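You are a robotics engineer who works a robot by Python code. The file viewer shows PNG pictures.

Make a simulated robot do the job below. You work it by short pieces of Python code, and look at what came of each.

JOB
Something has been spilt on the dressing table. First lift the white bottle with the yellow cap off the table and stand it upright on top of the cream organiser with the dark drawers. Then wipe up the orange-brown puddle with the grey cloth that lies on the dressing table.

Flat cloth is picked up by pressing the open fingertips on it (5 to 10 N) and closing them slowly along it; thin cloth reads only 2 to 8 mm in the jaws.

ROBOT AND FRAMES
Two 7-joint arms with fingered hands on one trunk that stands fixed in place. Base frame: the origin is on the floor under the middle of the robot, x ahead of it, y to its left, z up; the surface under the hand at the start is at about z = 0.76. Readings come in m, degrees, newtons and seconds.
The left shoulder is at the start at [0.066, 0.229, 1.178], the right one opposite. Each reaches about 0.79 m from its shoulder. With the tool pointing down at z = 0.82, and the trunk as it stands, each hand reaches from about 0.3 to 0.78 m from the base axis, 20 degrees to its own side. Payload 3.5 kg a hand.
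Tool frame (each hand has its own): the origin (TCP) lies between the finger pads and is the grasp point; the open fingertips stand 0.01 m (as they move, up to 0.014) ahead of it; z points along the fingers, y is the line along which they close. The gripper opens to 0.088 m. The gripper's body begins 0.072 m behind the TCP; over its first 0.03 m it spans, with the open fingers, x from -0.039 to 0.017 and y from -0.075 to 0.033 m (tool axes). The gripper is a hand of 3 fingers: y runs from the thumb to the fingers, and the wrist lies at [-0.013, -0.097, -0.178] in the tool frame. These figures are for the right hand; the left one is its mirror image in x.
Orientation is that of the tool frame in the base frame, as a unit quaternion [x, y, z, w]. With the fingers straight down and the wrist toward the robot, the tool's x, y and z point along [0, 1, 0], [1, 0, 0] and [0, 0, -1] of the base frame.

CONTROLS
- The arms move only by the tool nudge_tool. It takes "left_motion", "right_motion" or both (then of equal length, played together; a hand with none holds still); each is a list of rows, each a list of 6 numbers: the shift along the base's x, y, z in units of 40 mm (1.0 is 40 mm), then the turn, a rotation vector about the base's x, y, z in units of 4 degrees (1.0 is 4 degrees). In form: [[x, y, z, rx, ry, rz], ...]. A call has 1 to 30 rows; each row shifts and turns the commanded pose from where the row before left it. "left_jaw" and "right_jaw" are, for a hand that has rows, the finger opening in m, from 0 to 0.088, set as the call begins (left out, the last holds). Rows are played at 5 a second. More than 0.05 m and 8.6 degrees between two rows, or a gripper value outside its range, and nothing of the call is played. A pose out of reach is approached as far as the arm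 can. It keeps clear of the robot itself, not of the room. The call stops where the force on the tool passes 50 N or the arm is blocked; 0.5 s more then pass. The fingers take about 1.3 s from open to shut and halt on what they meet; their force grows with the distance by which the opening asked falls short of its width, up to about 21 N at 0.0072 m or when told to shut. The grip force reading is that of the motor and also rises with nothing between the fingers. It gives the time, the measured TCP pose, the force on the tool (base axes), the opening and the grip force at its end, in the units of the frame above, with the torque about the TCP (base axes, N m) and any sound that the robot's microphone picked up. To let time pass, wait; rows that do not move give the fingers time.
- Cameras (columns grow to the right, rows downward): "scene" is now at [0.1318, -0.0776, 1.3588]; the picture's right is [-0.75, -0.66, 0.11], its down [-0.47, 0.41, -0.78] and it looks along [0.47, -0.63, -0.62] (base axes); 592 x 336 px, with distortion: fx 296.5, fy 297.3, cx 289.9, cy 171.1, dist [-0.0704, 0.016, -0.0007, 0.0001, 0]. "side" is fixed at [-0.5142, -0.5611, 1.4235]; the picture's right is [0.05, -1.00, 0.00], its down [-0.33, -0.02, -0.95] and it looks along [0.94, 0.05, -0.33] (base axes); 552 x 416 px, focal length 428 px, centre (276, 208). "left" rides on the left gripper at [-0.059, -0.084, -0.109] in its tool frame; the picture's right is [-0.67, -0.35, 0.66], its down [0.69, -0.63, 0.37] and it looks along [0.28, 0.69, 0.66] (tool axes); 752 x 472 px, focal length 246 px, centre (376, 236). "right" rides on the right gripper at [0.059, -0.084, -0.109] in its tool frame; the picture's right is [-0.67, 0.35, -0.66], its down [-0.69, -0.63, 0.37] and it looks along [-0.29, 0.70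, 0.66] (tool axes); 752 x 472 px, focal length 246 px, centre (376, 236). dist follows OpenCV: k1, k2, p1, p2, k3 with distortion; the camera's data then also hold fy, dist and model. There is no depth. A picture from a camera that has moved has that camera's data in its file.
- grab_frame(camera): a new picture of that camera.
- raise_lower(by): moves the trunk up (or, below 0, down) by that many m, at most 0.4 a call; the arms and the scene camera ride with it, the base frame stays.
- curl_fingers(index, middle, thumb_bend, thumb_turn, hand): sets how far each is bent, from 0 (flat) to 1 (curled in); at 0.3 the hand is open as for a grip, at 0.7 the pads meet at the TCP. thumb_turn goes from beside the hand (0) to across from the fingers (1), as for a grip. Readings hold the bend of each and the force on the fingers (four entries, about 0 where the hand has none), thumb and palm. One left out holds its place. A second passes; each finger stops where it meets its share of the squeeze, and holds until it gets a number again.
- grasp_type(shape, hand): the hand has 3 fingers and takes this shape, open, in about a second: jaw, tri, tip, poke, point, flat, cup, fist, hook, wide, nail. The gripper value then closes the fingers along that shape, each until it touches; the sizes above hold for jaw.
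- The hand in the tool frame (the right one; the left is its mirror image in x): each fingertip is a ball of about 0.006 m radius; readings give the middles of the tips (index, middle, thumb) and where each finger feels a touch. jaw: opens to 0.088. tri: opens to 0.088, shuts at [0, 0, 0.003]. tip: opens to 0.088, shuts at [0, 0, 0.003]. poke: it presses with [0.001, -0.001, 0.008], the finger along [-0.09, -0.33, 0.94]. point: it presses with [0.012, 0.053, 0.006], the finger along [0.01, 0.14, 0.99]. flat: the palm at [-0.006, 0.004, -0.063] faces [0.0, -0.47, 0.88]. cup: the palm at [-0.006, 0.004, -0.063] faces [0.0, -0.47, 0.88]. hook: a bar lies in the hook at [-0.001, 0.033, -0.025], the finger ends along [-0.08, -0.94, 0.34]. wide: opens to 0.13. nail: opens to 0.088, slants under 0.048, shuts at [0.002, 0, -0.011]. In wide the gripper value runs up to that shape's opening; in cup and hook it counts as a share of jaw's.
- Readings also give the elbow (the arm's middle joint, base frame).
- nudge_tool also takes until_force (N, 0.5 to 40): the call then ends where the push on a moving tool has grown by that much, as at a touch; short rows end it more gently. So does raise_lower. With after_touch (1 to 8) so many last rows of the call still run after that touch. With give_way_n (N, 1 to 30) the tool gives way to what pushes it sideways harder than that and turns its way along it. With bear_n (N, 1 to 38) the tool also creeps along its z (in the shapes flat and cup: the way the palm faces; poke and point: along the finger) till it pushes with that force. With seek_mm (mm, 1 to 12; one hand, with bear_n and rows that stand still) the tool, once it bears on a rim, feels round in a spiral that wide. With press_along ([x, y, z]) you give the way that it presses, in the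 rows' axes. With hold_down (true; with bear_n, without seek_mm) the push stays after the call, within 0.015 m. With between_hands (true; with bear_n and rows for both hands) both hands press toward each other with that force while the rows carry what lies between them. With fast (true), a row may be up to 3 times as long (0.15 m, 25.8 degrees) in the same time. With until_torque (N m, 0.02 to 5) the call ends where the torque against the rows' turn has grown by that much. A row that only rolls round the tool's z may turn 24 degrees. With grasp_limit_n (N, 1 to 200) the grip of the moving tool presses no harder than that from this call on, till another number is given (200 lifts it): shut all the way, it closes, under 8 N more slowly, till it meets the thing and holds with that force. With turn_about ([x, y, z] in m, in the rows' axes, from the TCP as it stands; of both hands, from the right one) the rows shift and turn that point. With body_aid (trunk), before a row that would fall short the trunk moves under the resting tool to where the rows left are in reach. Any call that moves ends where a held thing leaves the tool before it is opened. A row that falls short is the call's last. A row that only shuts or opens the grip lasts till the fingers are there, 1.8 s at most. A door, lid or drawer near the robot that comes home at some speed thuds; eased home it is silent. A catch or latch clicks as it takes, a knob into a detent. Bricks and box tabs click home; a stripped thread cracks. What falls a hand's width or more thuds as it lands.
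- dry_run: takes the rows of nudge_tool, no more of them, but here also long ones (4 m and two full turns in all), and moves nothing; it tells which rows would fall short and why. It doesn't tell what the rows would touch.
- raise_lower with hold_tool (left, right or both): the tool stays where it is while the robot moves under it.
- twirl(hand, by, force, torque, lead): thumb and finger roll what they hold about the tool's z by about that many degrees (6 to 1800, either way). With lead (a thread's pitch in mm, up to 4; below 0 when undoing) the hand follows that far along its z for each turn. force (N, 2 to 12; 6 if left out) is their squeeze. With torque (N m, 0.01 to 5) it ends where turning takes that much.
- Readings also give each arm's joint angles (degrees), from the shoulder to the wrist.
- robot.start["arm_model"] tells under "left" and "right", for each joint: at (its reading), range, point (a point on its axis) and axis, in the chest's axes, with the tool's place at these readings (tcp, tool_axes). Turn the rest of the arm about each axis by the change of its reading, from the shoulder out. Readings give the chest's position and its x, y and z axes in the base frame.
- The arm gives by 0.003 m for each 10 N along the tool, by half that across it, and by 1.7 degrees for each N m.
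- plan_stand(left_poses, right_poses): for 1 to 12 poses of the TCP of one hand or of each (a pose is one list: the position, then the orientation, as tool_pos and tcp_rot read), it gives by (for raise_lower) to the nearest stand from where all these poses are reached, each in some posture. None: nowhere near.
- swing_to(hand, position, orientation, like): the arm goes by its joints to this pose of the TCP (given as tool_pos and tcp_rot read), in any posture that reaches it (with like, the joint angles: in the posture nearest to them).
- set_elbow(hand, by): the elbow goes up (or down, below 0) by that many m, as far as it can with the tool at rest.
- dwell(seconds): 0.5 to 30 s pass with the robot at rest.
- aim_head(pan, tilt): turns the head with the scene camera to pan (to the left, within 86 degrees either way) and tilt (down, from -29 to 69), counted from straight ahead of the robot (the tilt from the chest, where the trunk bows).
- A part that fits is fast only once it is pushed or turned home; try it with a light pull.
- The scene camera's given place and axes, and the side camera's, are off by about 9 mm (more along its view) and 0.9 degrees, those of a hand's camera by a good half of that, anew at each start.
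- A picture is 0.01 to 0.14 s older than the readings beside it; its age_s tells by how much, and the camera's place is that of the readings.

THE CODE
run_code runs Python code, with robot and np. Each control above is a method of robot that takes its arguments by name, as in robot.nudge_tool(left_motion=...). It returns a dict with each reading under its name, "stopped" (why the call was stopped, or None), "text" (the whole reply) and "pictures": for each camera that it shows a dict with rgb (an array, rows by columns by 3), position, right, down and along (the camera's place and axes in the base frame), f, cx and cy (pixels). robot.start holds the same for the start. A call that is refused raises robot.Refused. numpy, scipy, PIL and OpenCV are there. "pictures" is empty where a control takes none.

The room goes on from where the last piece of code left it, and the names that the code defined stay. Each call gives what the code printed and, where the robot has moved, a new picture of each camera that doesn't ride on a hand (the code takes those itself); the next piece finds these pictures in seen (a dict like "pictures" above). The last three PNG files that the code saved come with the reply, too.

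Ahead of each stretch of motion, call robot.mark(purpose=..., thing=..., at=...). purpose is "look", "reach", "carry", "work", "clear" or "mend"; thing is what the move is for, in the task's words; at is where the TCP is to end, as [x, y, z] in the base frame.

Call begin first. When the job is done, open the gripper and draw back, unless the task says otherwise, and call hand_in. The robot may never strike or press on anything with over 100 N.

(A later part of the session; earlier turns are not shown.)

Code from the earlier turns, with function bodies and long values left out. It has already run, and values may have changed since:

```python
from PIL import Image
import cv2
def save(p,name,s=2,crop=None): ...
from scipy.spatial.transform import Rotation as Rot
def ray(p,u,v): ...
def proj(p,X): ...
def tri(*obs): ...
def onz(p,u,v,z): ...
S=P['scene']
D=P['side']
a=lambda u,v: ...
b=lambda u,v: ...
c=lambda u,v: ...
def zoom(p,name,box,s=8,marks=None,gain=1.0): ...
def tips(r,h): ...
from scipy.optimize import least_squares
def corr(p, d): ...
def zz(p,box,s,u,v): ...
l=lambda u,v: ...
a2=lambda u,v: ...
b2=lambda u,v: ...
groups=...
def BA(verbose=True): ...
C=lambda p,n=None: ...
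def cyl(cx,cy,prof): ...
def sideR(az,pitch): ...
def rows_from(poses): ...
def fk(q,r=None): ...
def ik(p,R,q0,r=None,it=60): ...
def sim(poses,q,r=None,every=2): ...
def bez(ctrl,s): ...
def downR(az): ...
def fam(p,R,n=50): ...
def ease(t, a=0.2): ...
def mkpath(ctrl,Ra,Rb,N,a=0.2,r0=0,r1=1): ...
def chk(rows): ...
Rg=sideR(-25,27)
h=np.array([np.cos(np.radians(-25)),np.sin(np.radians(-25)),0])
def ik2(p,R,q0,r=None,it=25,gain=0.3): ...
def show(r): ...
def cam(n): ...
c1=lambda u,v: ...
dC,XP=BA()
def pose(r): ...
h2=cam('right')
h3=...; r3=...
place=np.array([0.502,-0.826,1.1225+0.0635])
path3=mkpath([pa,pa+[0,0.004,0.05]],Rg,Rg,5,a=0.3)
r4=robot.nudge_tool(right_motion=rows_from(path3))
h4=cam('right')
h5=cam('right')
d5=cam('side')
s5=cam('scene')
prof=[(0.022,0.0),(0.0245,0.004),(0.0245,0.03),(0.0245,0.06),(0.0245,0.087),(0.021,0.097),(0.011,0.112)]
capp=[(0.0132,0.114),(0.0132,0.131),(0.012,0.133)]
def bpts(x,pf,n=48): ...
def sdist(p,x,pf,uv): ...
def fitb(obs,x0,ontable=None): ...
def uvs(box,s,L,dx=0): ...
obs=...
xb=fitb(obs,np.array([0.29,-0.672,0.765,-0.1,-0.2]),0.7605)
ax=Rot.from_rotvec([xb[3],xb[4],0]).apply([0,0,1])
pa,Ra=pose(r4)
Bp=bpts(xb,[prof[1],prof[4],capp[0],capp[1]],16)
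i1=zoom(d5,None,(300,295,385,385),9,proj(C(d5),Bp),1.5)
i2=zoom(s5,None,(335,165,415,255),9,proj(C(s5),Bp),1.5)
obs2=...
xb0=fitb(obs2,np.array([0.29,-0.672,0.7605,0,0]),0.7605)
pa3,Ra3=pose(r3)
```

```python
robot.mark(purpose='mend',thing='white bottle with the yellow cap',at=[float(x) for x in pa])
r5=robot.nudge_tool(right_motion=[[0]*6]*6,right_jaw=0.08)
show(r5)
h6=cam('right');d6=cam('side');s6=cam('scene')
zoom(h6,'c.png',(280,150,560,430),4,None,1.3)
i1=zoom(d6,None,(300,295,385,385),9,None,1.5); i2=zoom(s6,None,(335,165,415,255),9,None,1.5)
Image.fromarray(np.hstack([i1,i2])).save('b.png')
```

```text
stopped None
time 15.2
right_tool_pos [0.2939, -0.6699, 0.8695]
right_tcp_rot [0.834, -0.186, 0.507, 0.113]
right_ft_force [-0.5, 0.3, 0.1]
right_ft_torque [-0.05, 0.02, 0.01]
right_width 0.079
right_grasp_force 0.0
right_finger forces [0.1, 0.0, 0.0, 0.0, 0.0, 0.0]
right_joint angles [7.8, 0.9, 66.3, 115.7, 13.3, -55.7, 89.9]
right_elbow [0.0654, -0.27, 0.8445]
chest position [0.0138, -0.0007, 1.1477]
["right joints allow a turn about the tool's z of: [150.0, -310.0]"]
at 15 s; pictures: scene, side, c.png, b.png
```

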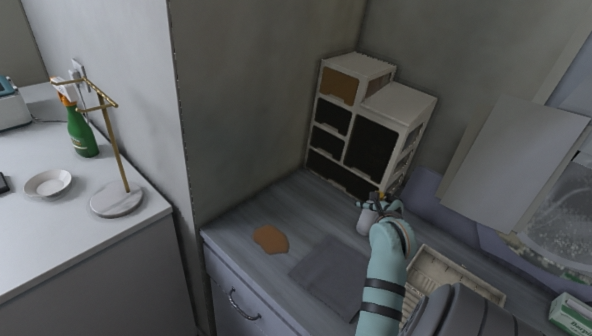

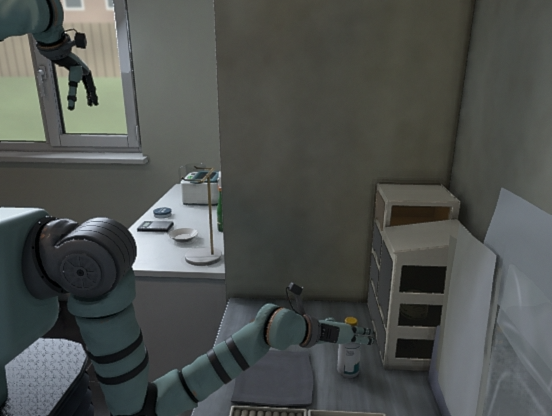

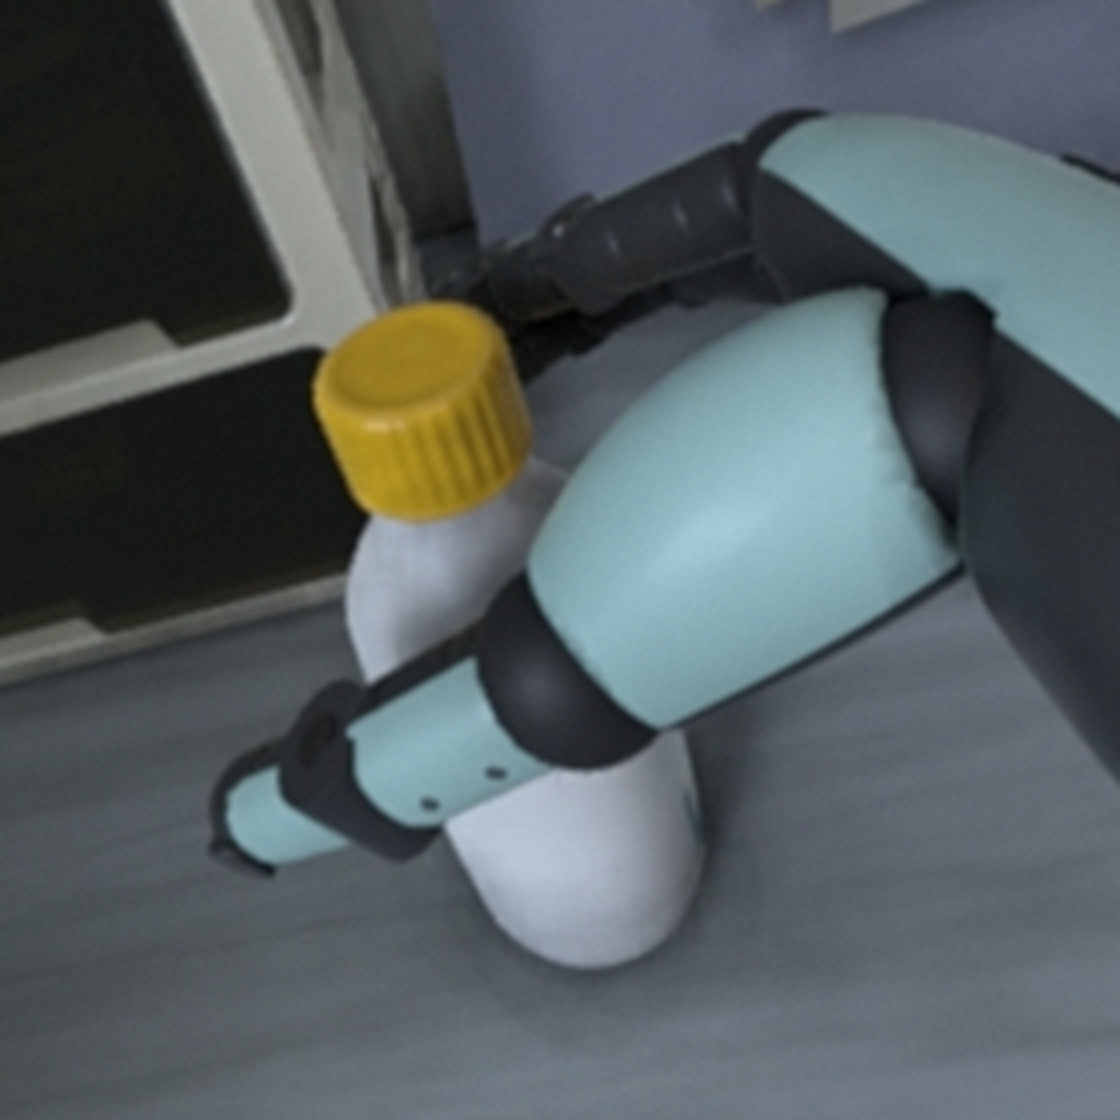

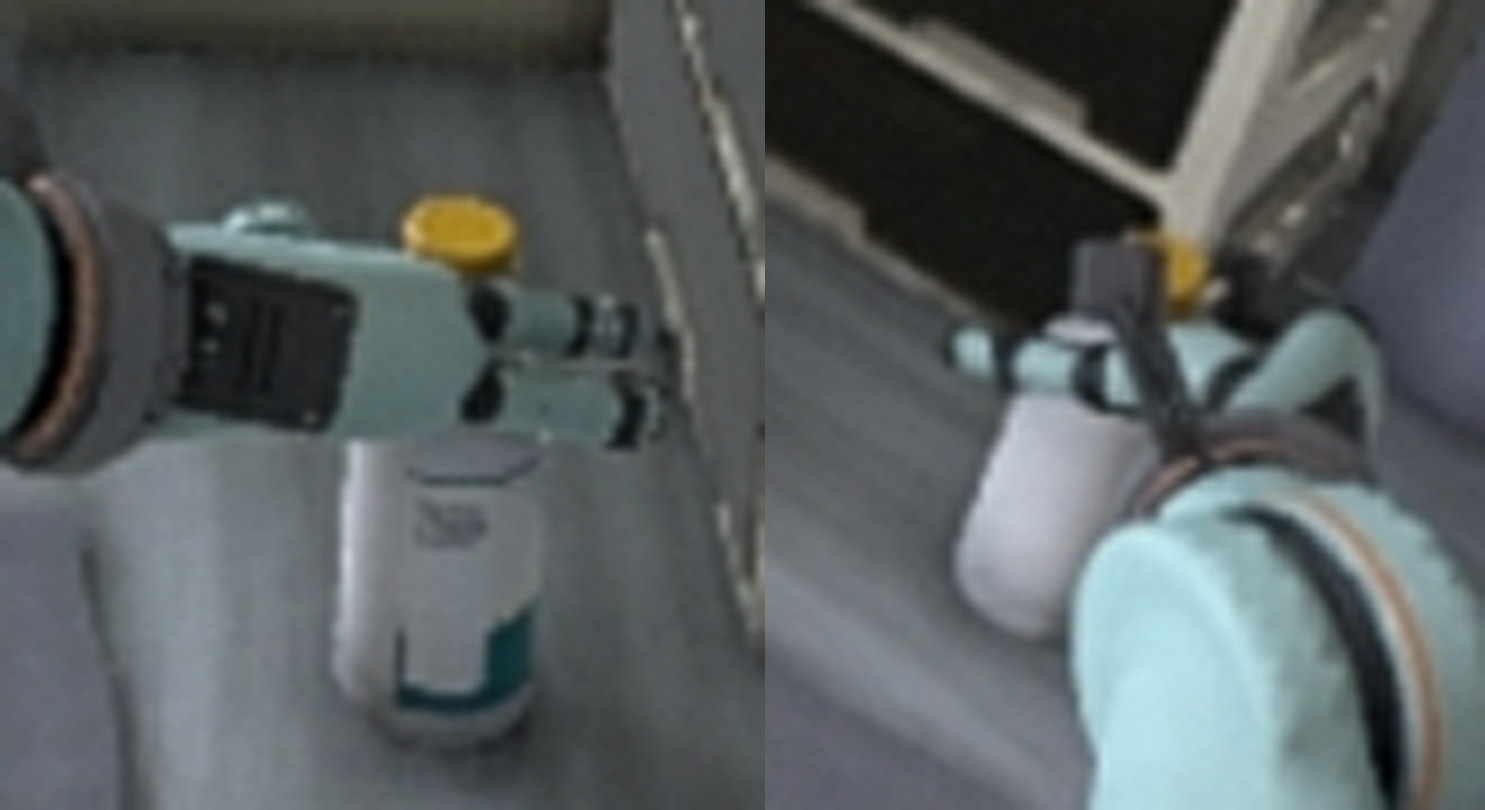

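```python
h7=cam('right')
print('picture change',np.abs(h7['rgb'].astype(float)-h6['rgb']).mean())
obs3=[(C(h6),prof,uvs((280,150),4,[(346,600),(364,680),(448,825),(490,910),(540,956),(595,968),(660,945),(700,880),(703,830),(686,735)]),1.5),
 (C(h6),capp,uvs((280,150),4,[(313,395),(330,352),(380,314),(440,300),(495,318),(520,375),(533,440),(350,490),(420,521),(490,500)]),1.5),
 (C(d6),prof,uvs((300,295),9,[(345,460),(340,560),(334,660),(440,745),(535,680),(545,560),(548,460)]),0.7),
 (C(s6),prof,uvs((335,165),9,[(1012,400),(980,480),(955,560),(980,615),(1030,638)],765),0.7)]
xb1=fitb(obs3,np.array([0.285,-0.672,0.7605,0,0]),0.7605)
def fitup(obs):
    def res(x):
        r=[]
        for p,pf,uv,s in obs: r+=list(np.array(sdist(p,np.r_[x,0,0],pf,uv))/s)
        return np.array(r)
    o=least_squares(res,[0.287,-0.671,0.762],jac=lambda x:np.stack([(res(x+e)-res(x-e))/(2*e.sum()) for e in np.diag([2e-4]*3)],1),x_scale=0.01,loss='soft_l1');return o.x.round(4)
print('old',fitup(obs2),fitup(obs2[:2]),'new',fitup(obs3),fitup(obs3[:2]))
# axis from the three fingertips of the first grip
Tg=tips(r3,'right')[:,:2]
o=least_squares(lambda x:np.linalg.norm(Tg-x[:2],axis=1)-x[2],[0.288,-0.671,0.028]);print('by touch',o.x.round(4))
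```

```text
picture change 4.299879229775214
base [ 0.2829 -0.6696  0.7623] axis [ 0.001 -0.022  1.   ] tilt 1.2 az -88.0 cap [ 0.283  -0.6725  0.8953] res [ 0.4 -0.6  0.8  0.4  0.  -0.2 -0.3  0.4  0.3 -0.5 -1.  -0.2 -0.1 -0.3
 -0.9 -1.1 -0.4 -1.5  0.1  0.1 -0.5  0.   0.3 -0.3 -1.1 -0.7  0.4 -0.9
 -1.1 -0.9 -1.2 -0.4  0.7]
old [ 0.2873 -0.6709  0.7639] [ 0.2872 -0.671   0.7639] new [ 0.2827 -0.6701  0.7637] [ 0.2825 -0.6692  0.7648]
by touch [ 0.2873 -0.6715  0.0279]
at 15 s; pictures: none, as the robot has not moved
```

```python
axis=np.array([0.2827,-0.6706])
g=np.r_[axis-0.001*h[:2],0.827]
robot.mark(purpose='mend',thing='white bottle with the yellow cap',at=[float(x) for x in g])
pa,Ra=pose(r5)
r6=robot.nudge_tool(right_motion=rows_from(mkpath([pa,[g[0],g[1],0.86],g],Rg,Rg,5,a=0.3)))
print(r6['right_tool_pos'],g,r6['stopped'])
err=g-pose(r6)[0]
r7=robot.nudge_tool(right_motion=[[float(err[0]/0.04),float(err[1]/0.04),0,0,0,0],[0]*6,[0]*6,[0]*6,[0]*6,[0]*6,[0]*6,[0]*6],right_jaw=0.0,grasp_limit_n=15) if np.linalg.norm(err[:2])>0.001 else robot.nudge_tool(right_motion=[[0]*6],right_jaw=0.0,grasp_limit_n=15)
show(r7);print(r7['right_fingertips'],r7.get('right_touch'))
Tg=tips(r7,'right')[:,:2]
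o=least_squares(lambda x:np.linalg.norm(Tg-x[:2],axis=1)-x[2],[0.283,-0.671,0.028]);print('by touch',o.x.round(4), 'u of tips',((Tg-o.x[:2])@h[:2]).round(4))
h8=cam('right');d8=cam('side')
zoom(h8,'c.png',(280,130,560,410),4,None,1.3)
```

```text
[0.2802, -0.6709, 0.8282] [ 0.28179369 -0.67017738  0.827     ] None
stopped None
time 18.7
right_tool_pos [0.2802, -0.6701, 0.8293]
right_tcp_rot [0.834, -0.186, 0.507, 0.113]
right_ft_force [-0.3, -0.1, 0.3]
right_ft_torque [0.0, -0.04, 0.0]
right_width 0.0444
right_grasp_force 10.6
right_finger forces [1.3, 0.0, 0.1, 0.0, 0.7, 0.0]
right_joint angles [5.1, -1.4, 66.0, 110.4, 11.6, -45.5, 87.3]
right_elbow [0.048, -0.2594, 0.8432]
chest position [0.0137, -0.0007, 1.1477]
["right joints allow a turn about the tool's z of: [150.0, -300.0]"]
[[0.0046, 0.0261, 0.0043], [-0.0083, 0.0287, 0.0032], [-0.0005, -0.0309, 0.0019]] [[0.005, 0.0214, 0.0029], None, [0.0003, -0.0245, 0.003]]
by touch [ 0.2732 -0.6652  0.031 ] u of tips [0.0142 0.0073 0.0099]
at 19 s; pictures: scene, side, c.png
```

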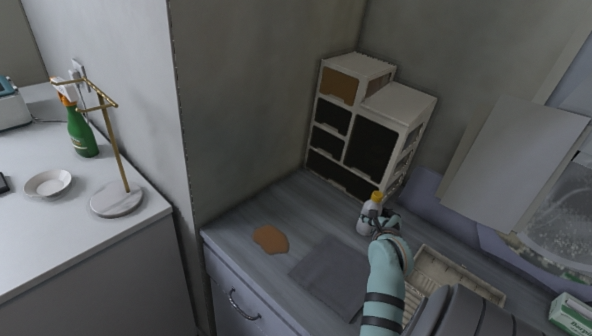

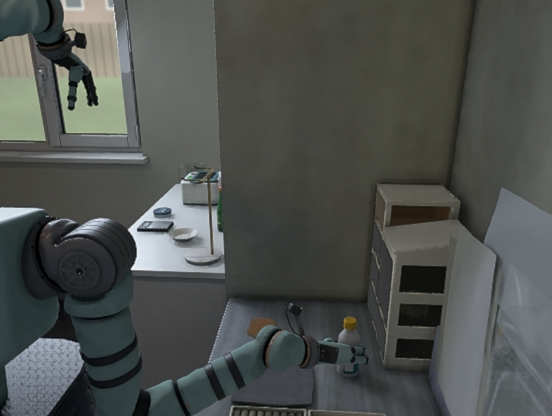

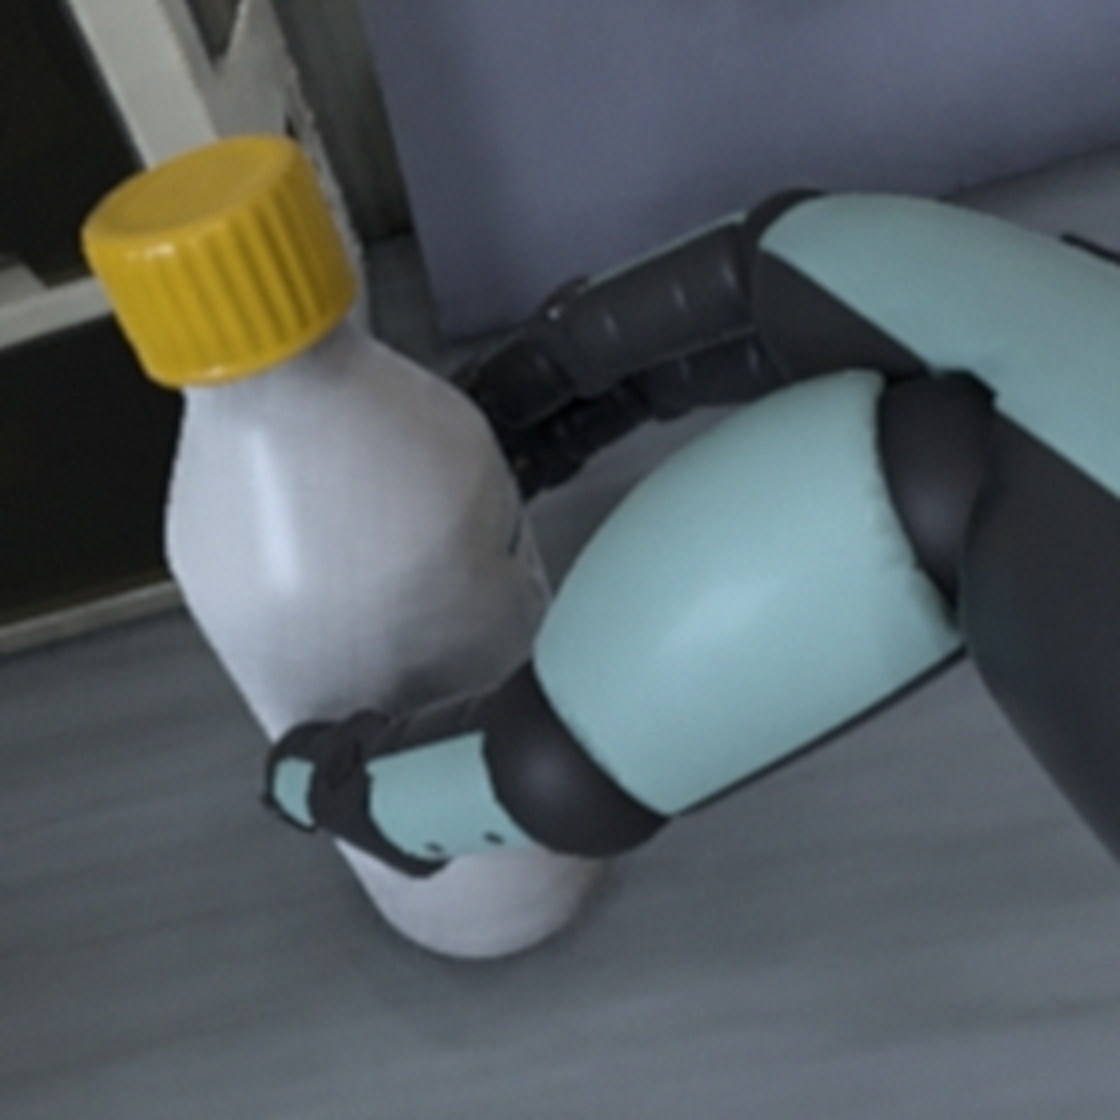

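```python
r8=robot.dwell(seconds=0.8)
show(r8);print(r8['right_fingertips'],r8.get('right_touch'))
h9=cam('right');d9=cam('side')
i1=zoom(h8,None,(280,130,480,400),3.5,None,1.3);i2=zoom(h9,None,(280,130,480,400),3.5,None,1.3)
Image.fromarray(np.hstack([i1,i2])).save('b.png')
def capfit(p):
    im=np.asarray(p['rgb']).astype(np.uint8);hsv=cv2.cvtColor(im,cv2.COLOR_RGB2HSV)
    m=((hsv[...,0]>17)&(hsv[...,0]<32)&(hsv[...,1]>140)&(hsv[...,2]>70)).astype(np.uint8)
    n,lab,stt,cen=cv2.connectedComponentsWithStats(m);k=1+np.argmax(stt[1:,4]);return cen[k].round(2),stt[k]
print(capfit(h3),capfit(h8),capfit(h9))
```

```text
stopped None
time 19.5
right_tool_pos [0.2802, -0.67, 0.8294]
right_tcp_rot [0.834, -0.187, 0.507, 0.112]
right_ft_force [0.2, 0.0, 0.1]
right_ft_torque [-0.02, -0.01, 0.04]
right_width 0.0398
right_grasp_force 14.7
right_finger forces [10.0, 4.3, 0.0, 0.0, 13.8, 0.0]
right_joint angles [5.1, -1.4, 66.0, 110.4, 11.7, -45.6, 87.3]
right_elbow [0.048, -0.2594, 0.8432]
chest position [0.0137, -0.0007, 1.1477]
[]
[[0.0049, 0.0251, 0.0045], [-0.0092, 0.0262, 0.0024], [-0.0001, -0.0279, 0.0021]] [[0.0048, 0.0223, 0.0026], [-0.0096, 0.0218, 0.0035], [-0.0001, -0.024, 0.0025]]
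(array([349.  , 183.02]), array([ 314,  152,   69,   63, 3087], dtype=int32)) (array([334.68, 194.92]), array([ 301,  165,   67,   62, 2926], dtype=int32)) (array([336.67, 193.61]), array([ 303,  164,   67,   61, 2844], dtype=int32))
at 19 s; pictures: scene, side, b.png
```

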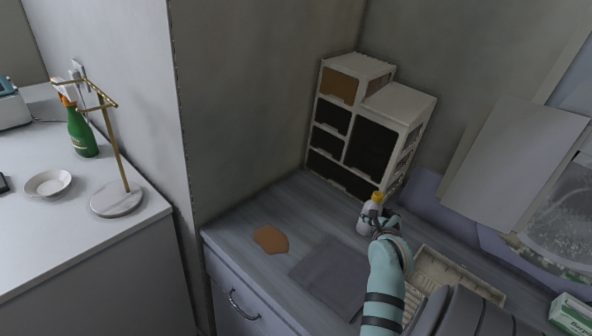

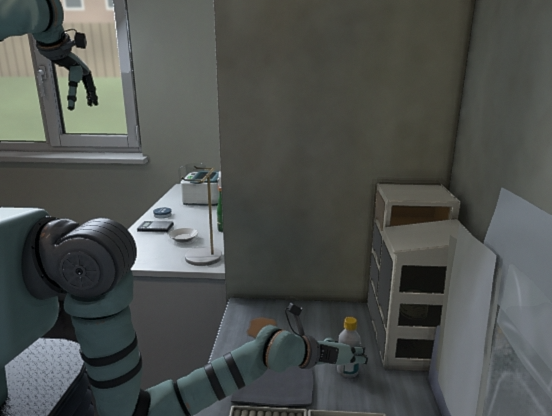

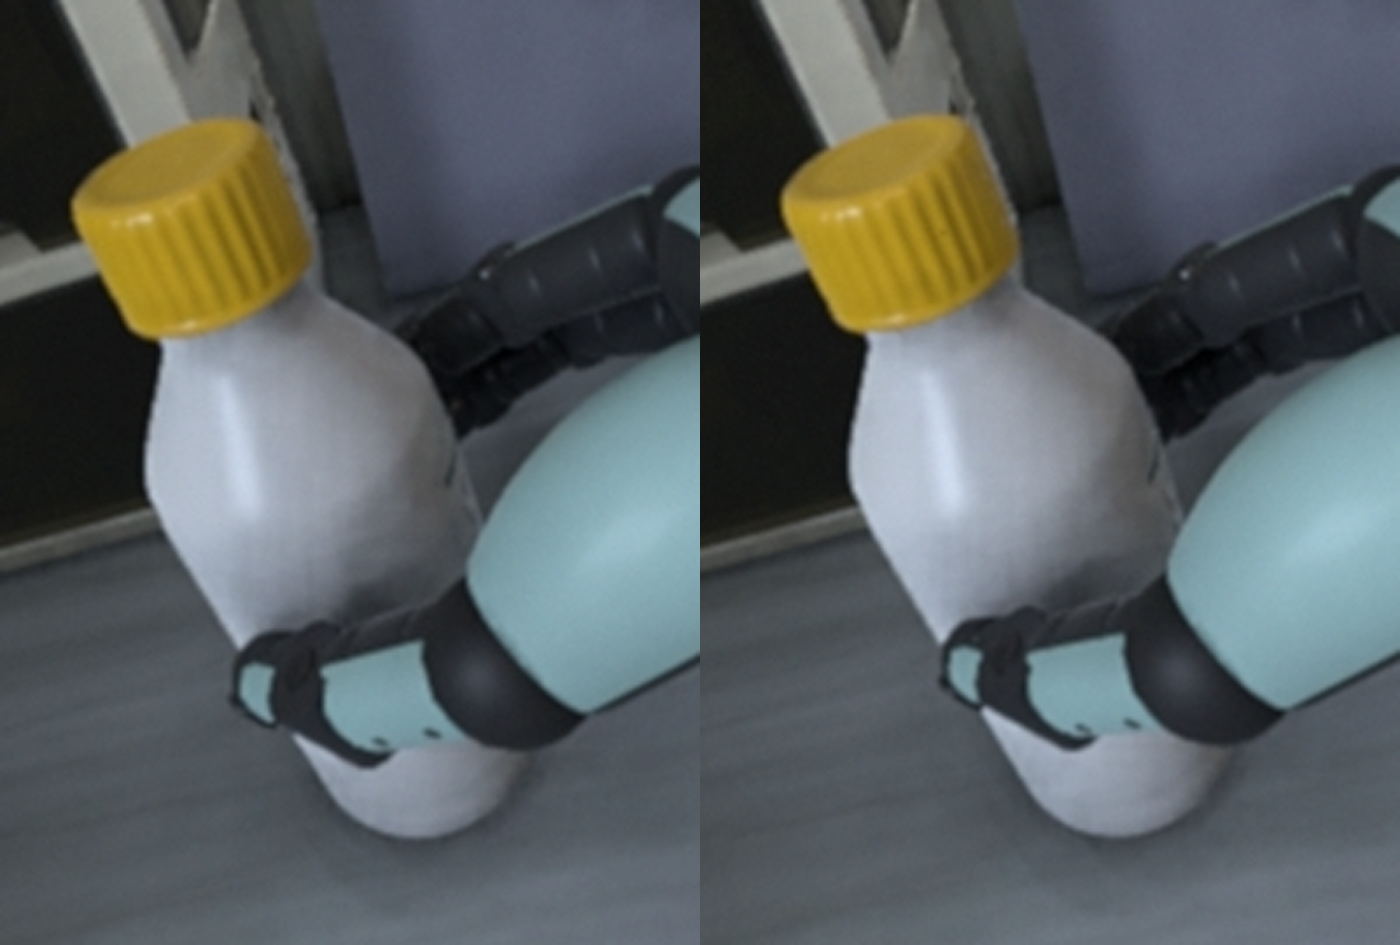

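```python
place=np.array([0.502,-0.826,1.1225+0.068])
robot.mark(purpose='carry',thing='white bottle with the yellow cap',at=[float(x) for x in place])
r9=robot.nudge_tool(right_motion=[[0,0,0.08,0,0,0],[0,0,0.14,0,0,0],[0,0,0.14,0,0,0],[0,0,0.08,0,0,0],[0]*6,[0]*6,[0]*6])
show(r9);print(r9['right_fingertips'],r9.get('right_touch'),r9.get('right_mean force'))
h10=cam('right')
i1=zoom(h9,None,(280,130,480,400),3.5,None,1.3);i2=zoom(h10,None,(280,130,480,400),3.5,None,1.3)
Image.fromarray(np.hstack([i1,i2])).save('b.png')
print(capfit(h9),capfit(h10))
```

```text
stopped None
time 20.9
right_tool_pos [0.282, -0.6704, 0.8464]
right_tcp_rot [0.834, -0.186, 0.507, 0.113]
right_ft_force [-0.9, -0.6, -1.5]
right_ft_torque [-0.01, 0.03, 0.01]
right_width 0.0393
right_grasp_force 14.8
right_finger forces [10.0, 3.9, 0.0, 0.1, 14.1, 0.1]
right_joint angles [5.7, -0.7, 66.4, 113.0, 13.0, -49.7, 88.0]
right_elbow [0.0542, -0.2626, 0.8425]
chest position [0.0139, -0.001, 1.1476]
["right joints allow a turn about the tool's z of: [150.0, -310.0]"]
[[0.0049, 0.0251, 0.0045], [-0.0092, 0.0262, 0.0024], [-0.001, -0.028, 0.0019]] [[0.0059, 0.0214, 0.0027], [-0.0092, 0.0216, 0.0044], [-0.0005, -0.0238, 0.003]] [0.06, -0.12, -1.85]
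(array([336.67, 193.61]), array([ 303,  164,   67,   61, 2844], dtype=int32)) (array([339.05, 194.13]), array([ 305,  164,   67,   62, 2928], dtype=int32))
at 21 s; pictures: scene, side, b.png
```

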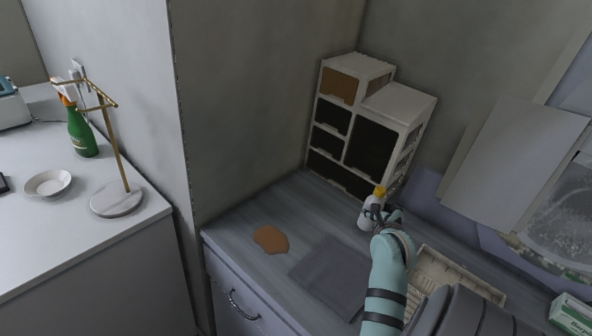

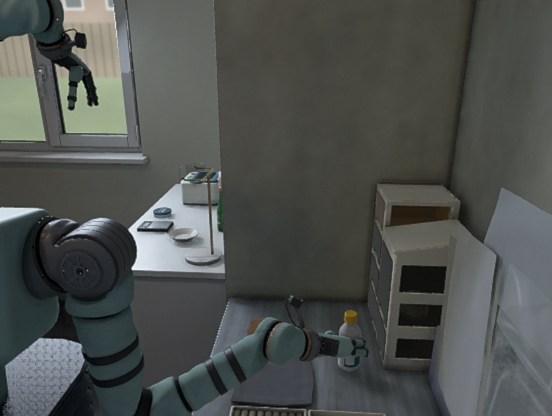

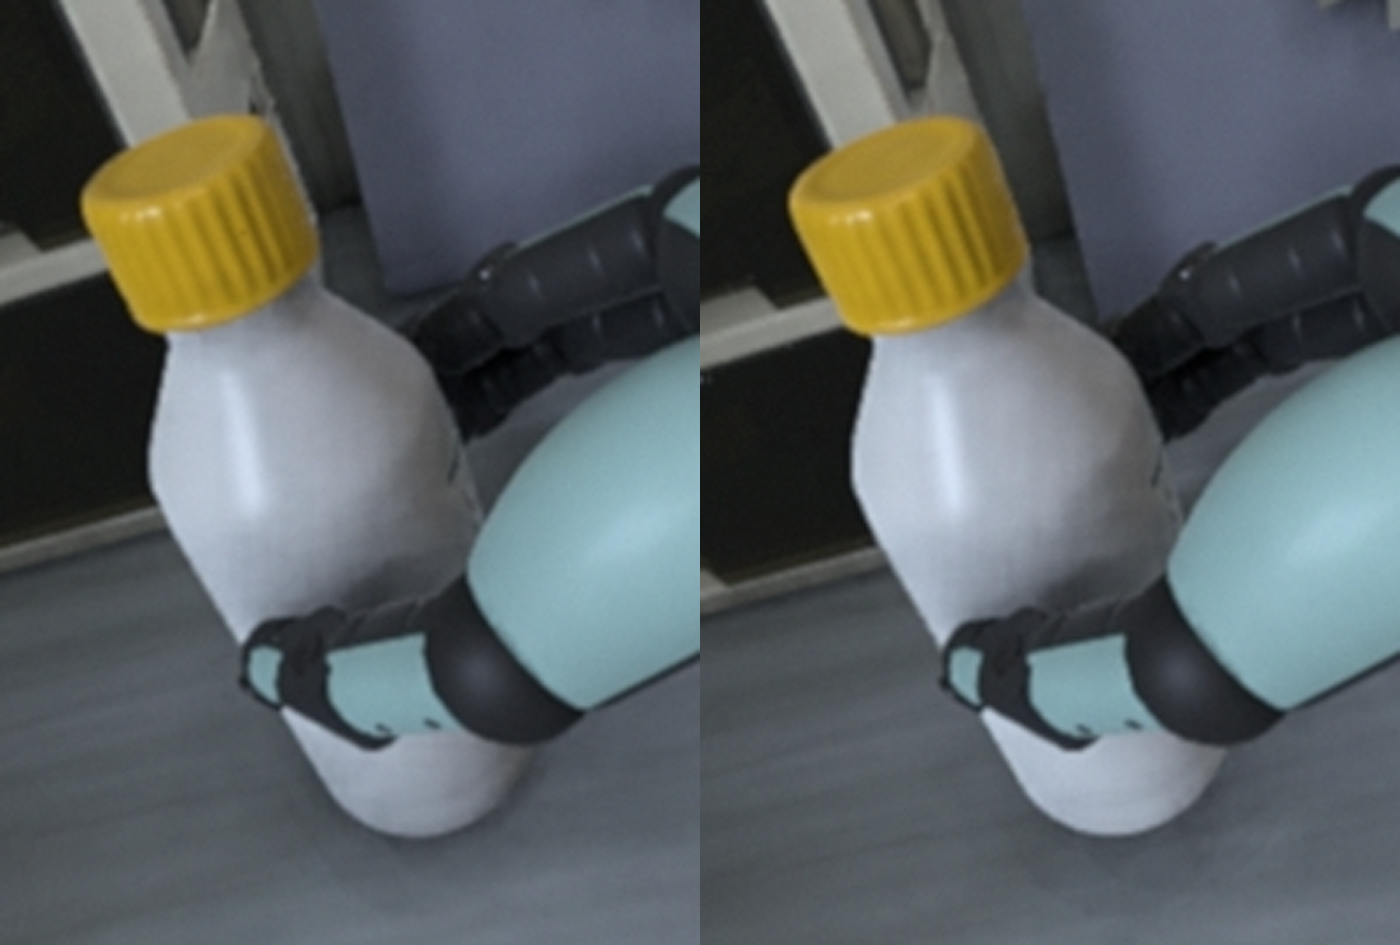

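```python
r10=robot.dwell(seconds=1.2)
h11=cam('right');print(capfit(h10),capfit(h11),r10['right_width'],r10['right_finger forces'],r10['right_fingertips'])
pa,Ra=pose(r10)
above=place+[0,0,0.022]
ctrl=[pa,pa+[-0.005,0.01,0.30],[0.26,-0.64,1.31],[0.44,-0.78,1.27],above]
path4=mkpath(ctrl,Rg,Rg,28,a=0.25)
for p,R in path4[::2]: print(p.round(3),'bottom',round(p[2]-0.068,3))
print(chk(rows_from(path4)))
print(robot.dry_run(right_motion=rows_from(path4+[(place-[0,0,0.008],Rg)]))['text'])
```

```text
(array([339.05, 194.13]), array([ 305,  164,   67,   62, 2928], dtype=int32)) (array([339.07, 194.11]), array([ 305,  164,   67,   62, 2929], dtype=int32)) 0.0393 [10.0, 3.9, 0.1, 0.0, 14.0, 0.1] [[0.0049, 0.0251, 0.0045], [-0.0092, 0.0262, 0.0024], [-0.001, -0.028, 0.0019]]
[ 0.282 -0.67   0.846] bottom 0.778
[ 0.282 -0.67   0.855] bottom 0.787
[ 0.281 -0.669  0.88 ] bottom 0.812
[ 0.28  -0.668  0.923] bottom 0.855
[ 0.28  -0.666  0.98 ] bottom 0.912
[ 0.28  -0.665  1.04 ] bottom 0.972
[ 0.284 -0.666  1.1  ] bottom 1.032
[ 0.294 -0.672  1.158] bottom 1.09
[ 0.316 -0.687  1.211] bottom 1.143
[ 0.355 -0.715  1.246] bottom 1.178
[ 0.402 -0.75   1.254] bottom 1.186
[ 0.447 -0.784  1.245] bottom 1.177
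[ 0.479 -0.808  1.23 ] bottom 1.162
[ 0.496 -0.822  1.217] bottom 1.149
[ 0.502 -0.826  1.213] bottom 1.144
(np.float64(0.029840032233984598), np.float64(0.0))
every row is in reach
right fingertips at the last pose, as now bent (base frame): [[0.497, -0.851, 1.184], [0.49, -0.849, 1.172], [0.515, -0.801, 1.18]]
at 22 s; pictures: scene, side
```

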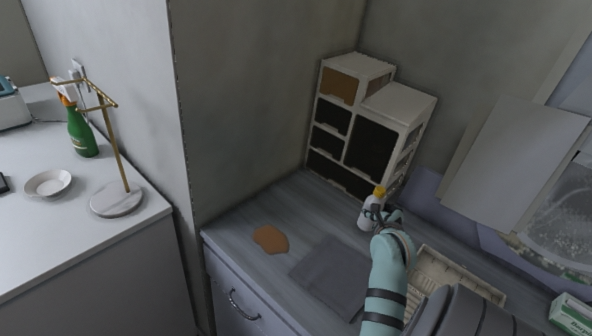

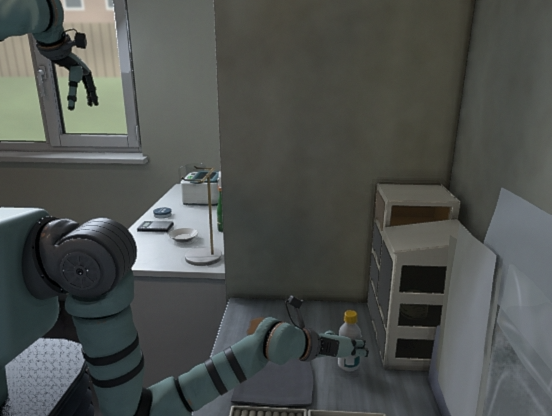

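```python
r11=robot.nudge_tool(right_motion=rows_from(path4))
show(r11)
h12=cam('right');d12=cam('side');s12=cam('scene');print(capfit(h12))
topc=np.array([XP[k] for k in groups['top']]);print(topc)
zoom(h12,'c.png',(100,60,652,472),2.5,proj(C(h12),topc),1.3)
i1=zoom(d12,None,(350,120,480,240),6,proj(C(d12),topc),1.5); i2=zoom(s12,None,(300,0,420,120),6,proj(C(s12),topc),1.5)
Image.fromarray(np.hstack([i1,i2])).save('b.png')
```

```text
stopped None
time 28.6
right_tool_pos [0.5019, -0.8256, 1.2117]
right_tcp_rot [0.834, -0.186, 0.507, 0.113]
right_ft_force [1.1, -0.6, -1.5]
right_ft_torque [0.04, 0.01, 0.02]
right_width 0.0389
right_grasp_force 15.2
right_finger forces [10.1, 4.3, 0.0, 0.1, 14.3, 0.0]
right_joint angles [56.6, 67.6, 31.2, 52.4, 17.2, -76.2, 110.8]
right_elbow [0.2321, -0.4937, 1.1233]
chest position [0.0155, -0.0025, 1.1463]
["right joints allow a turn about the tool's z of: [30.0, -70.0]"]
(array([341.08, 194.08]), array([ 308,  164,   66,   61, 2922], dtype=int32))
[[ 0.57711061 -0.75487883  1.12241097]
 [ 0.58039354 -0.92377018  1.12310959]
 [ 0.43718758 -0.92295633  1.12285349]
 [ 0.44069534 -0.75566217  1.12179619]]
at 29 s; pictures: scene, side, c.png, b.png
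```

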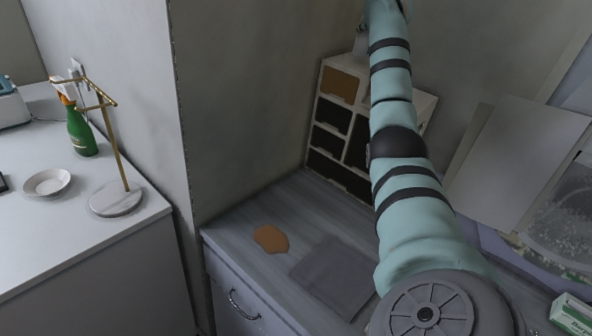

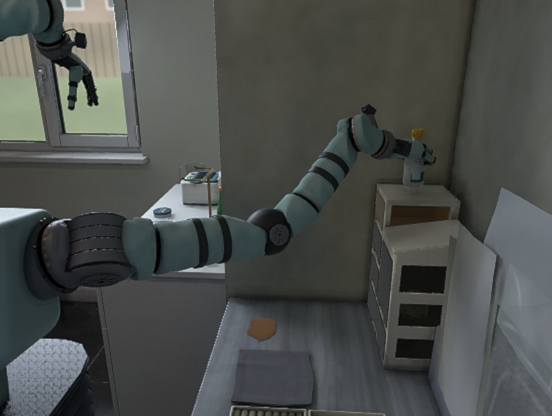

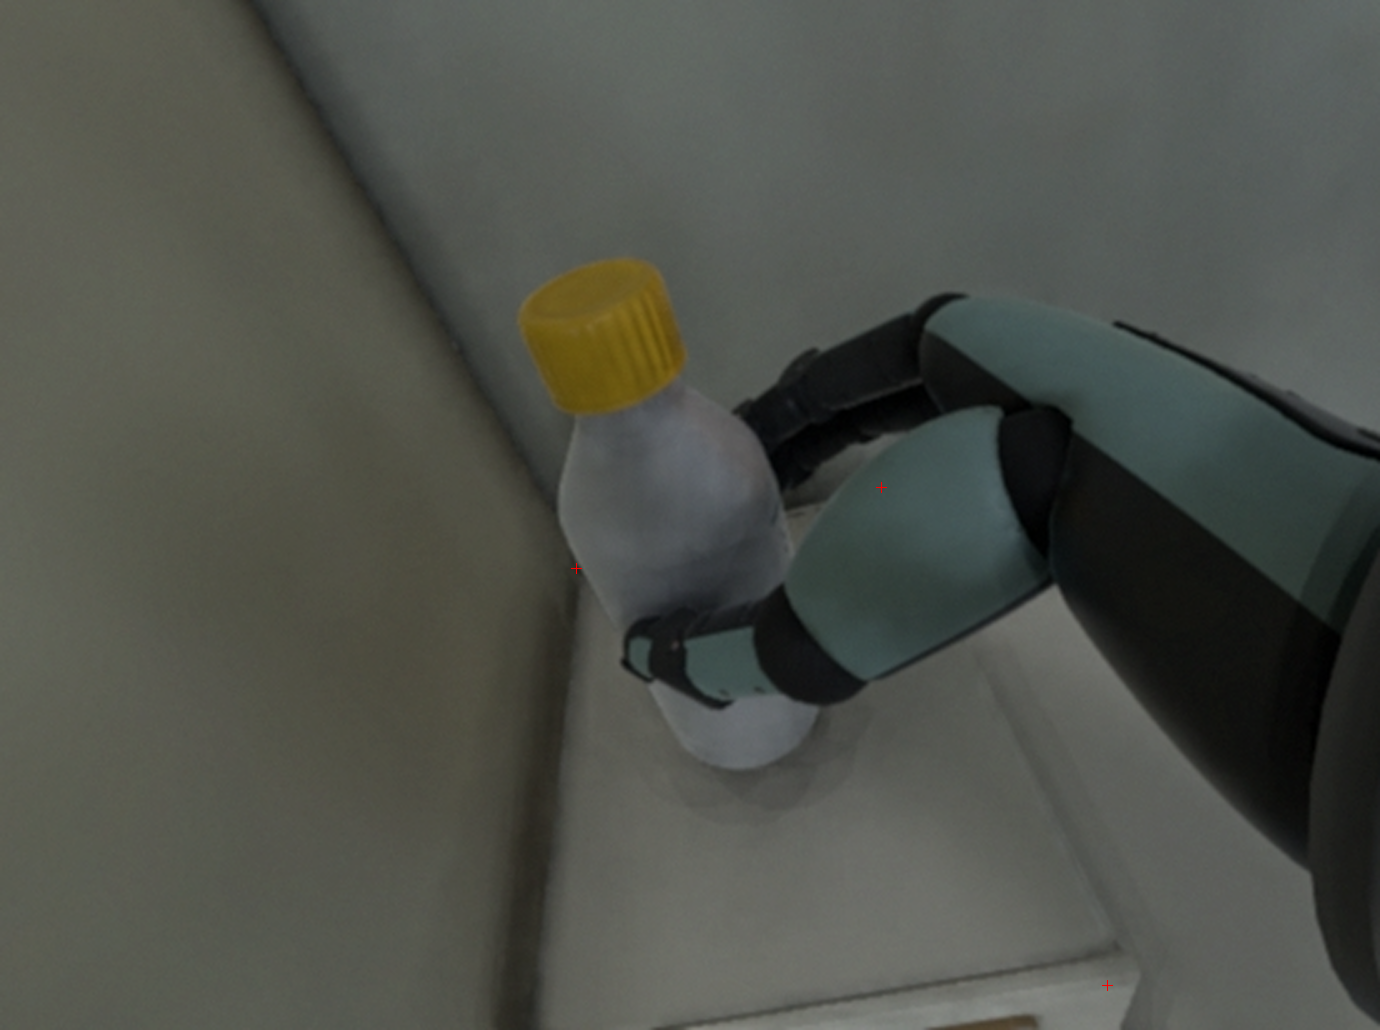

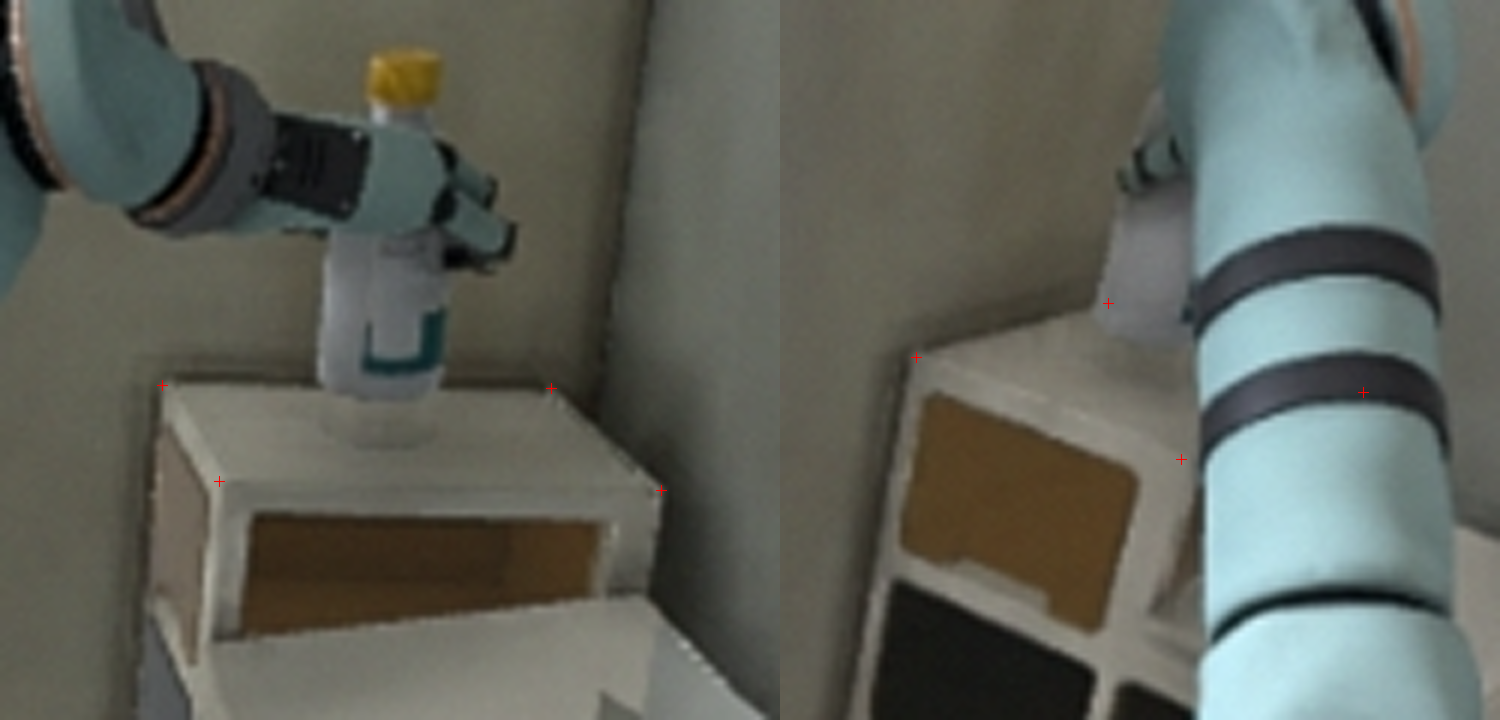

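```python
r12=robot.nudge_tool(right_motion=[[0,0,-0.125,0,0,0]]*3+[[0,0,-0.06,0,0,0]]*8,until_force=2.5)
show(r12);print(r12.get('right_mean force'))
h13=cam('right');d13=cam('side');print(capfit(h13))
zoom(h13,'c.png',(200,120,560,472),3,None,1.6)
zoom(d13,'b.png',(350,120,480,240),7,None,1.5)
```

```text
stopped stopped in row 7 (right hand): the force on the tool changed by as much as was asked; the commanded pose now lies on the row's line, as far along as the tool got
time 30.4
right_tool_pos [0.5025, -0.8261, 1.1934]
right_tcp_rot [0.834, -0.186, 0.507, 0.113]
right_ft_force [-0.2, -0.3, -1.2]
right_ft_torque [0.0, 0.03, -0.02]
right_width 0.0389
right_grasp_force 15.2
right_finger forces [10.5, 4.3, 0.0, 0.0, 14.7, 0.0]
right_joint angles [53.2, 65.9, 32.8, 54.4, 16.9, -75.5, 111.6]
right_elbow [0.2305, -0.4954, 1.1086]
chest position [0.0156, -0.0024, 1.1463]
["right joints allow a turn about the tool's z of: [30.0, -100.0]", "stopped in row 7 (right hand): the force on the tool changed by as much as was asked; the commanded pose now lies on the row's line, as far along as the tool got"]
None
(array([339.96, 192.7 ]), array([ 307,  164,   65,   60, 2742], dtype=int32))
at 30 s; pictures: scene, side, c.png, b.png
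```

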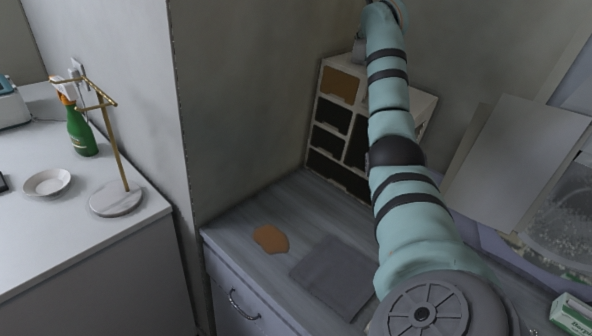

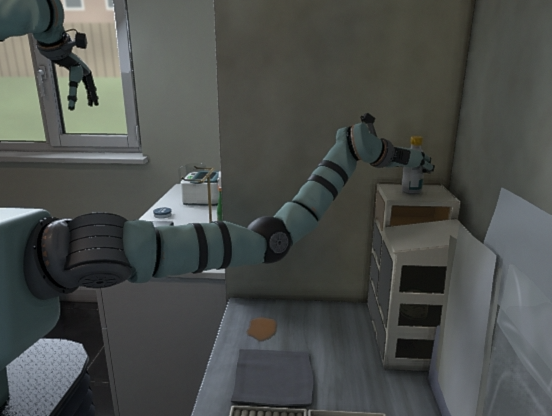

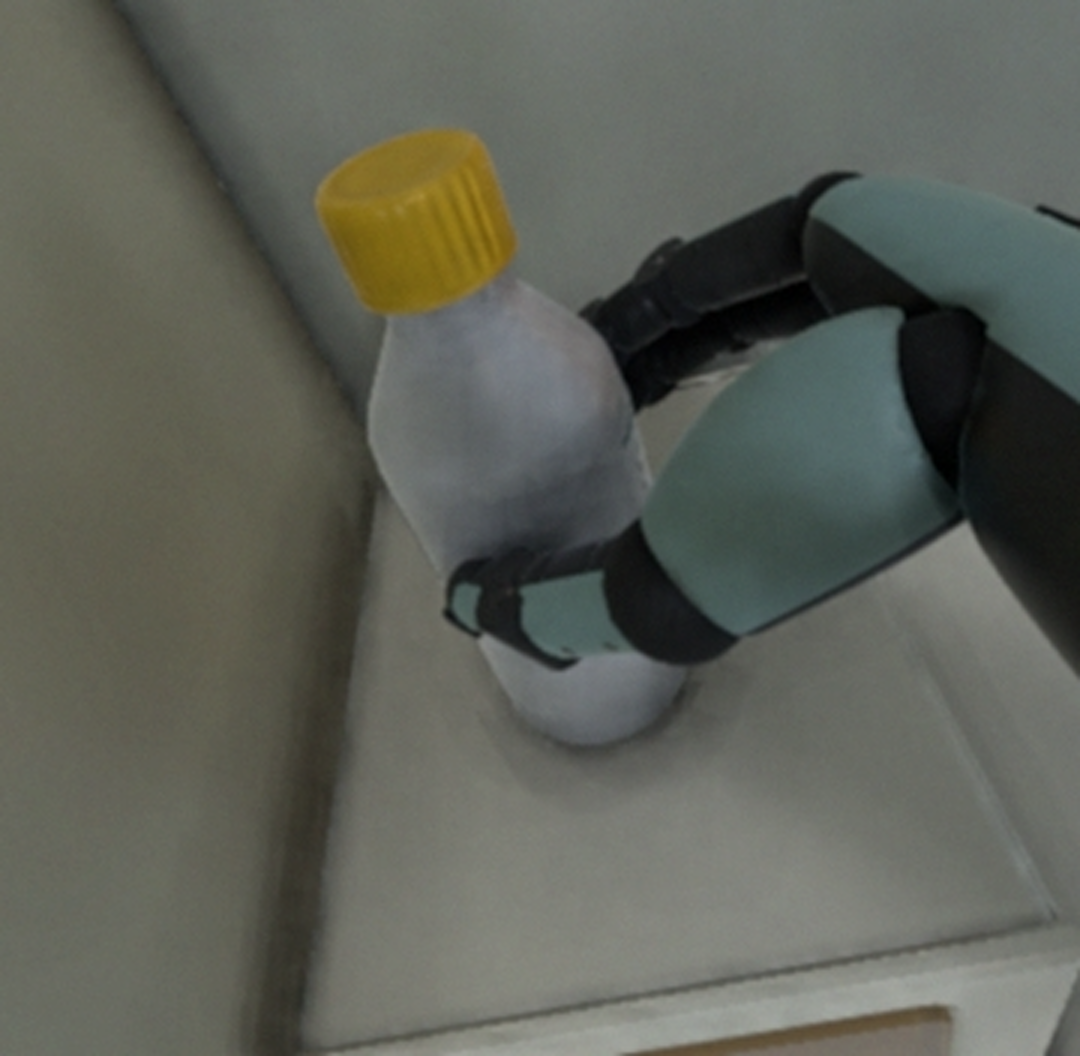

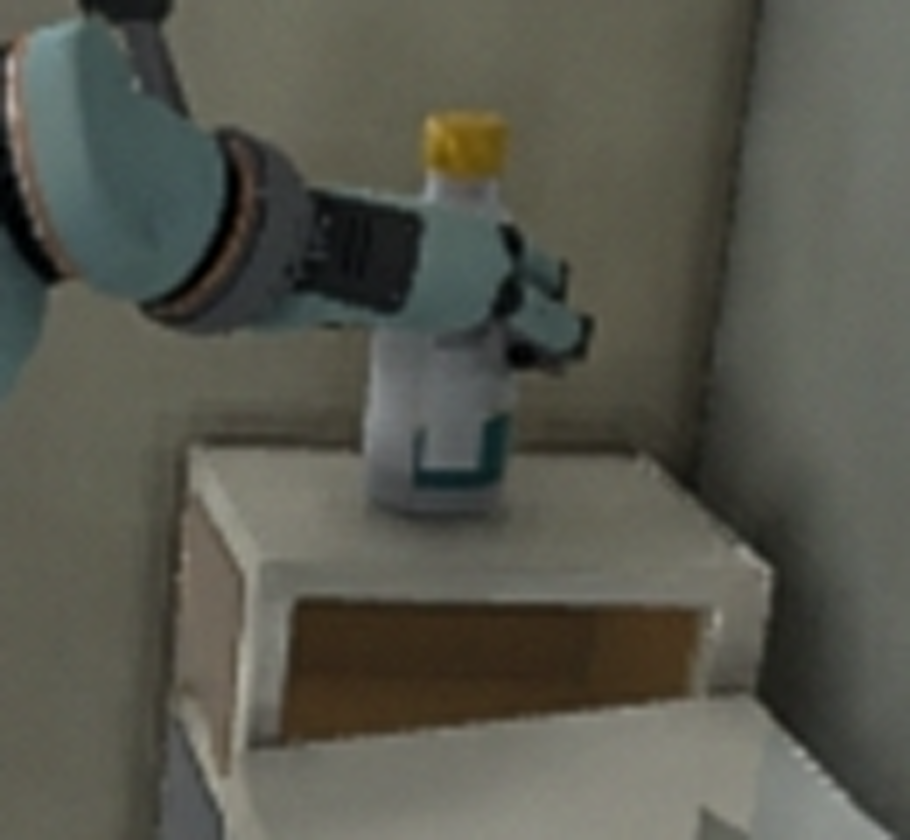

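```python
r13=robot.nudge_tool(right_motion=[[0,0,-0.03,0,0,0],[0]*6,[0]*6,[0]*6])
print(r13['right_tool_pos'],r13['right_mean force'])
if r13['right_mean force'][2]>-0.8:
    pa,Ra=pose(r13)
    robot.mark(purpose='clear',thing='white bottle with the yellow cap',at=[float(x) for x in pa-0.07*h+[0,0,0.01]])
    r14=robot.nudge_tool(right_motion=[[0]*6],right_jaw=0.075,grasp_limit_n=200)
    show(r14)
h14=cam('right');d14=cam('side');print(capfit(h14))
zoom(h14,'c.png',(200,120,560,472),3,None,1.6)
zoom(d14,'b.png',(350,120,480,240),7,None,1.5)
```

```text
[0.5023, -0.826, 1.1929] [0.66, -0.27, 1.93]
stopped None
time 32.7
right_tool_pos [0.5024, -0.8259, 1.1909]
right_tcp_rot [0.834, -0.187, 0.507, 0.113]
right_ft_force [0.1, -1.0, 0.9]
right_ft_torque [0.02, 0.0, 0.02]
right_width 0.0766
right_grasp_force 0.0
right_finger forces [0.1, 0.1, 0.1, 0.0, 0.1, 0.0]
right_joint angles [53.0, 65.9, 32.8, 54.4, 16.8, -75.2, 111.6]
right_elbow [0.2285, -0.4926, 1.1057]
chest position [0.0161, -0.002, 1.1474]
["right joints allow a turn about the tool's z of: [30.0, -100.0]"]
(array([334.09, 191.29]), array([ 301,  163,   65,   59, 2634], dtype=int32))
at 33 s; pictures: scene, side, c.png, b.png
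```

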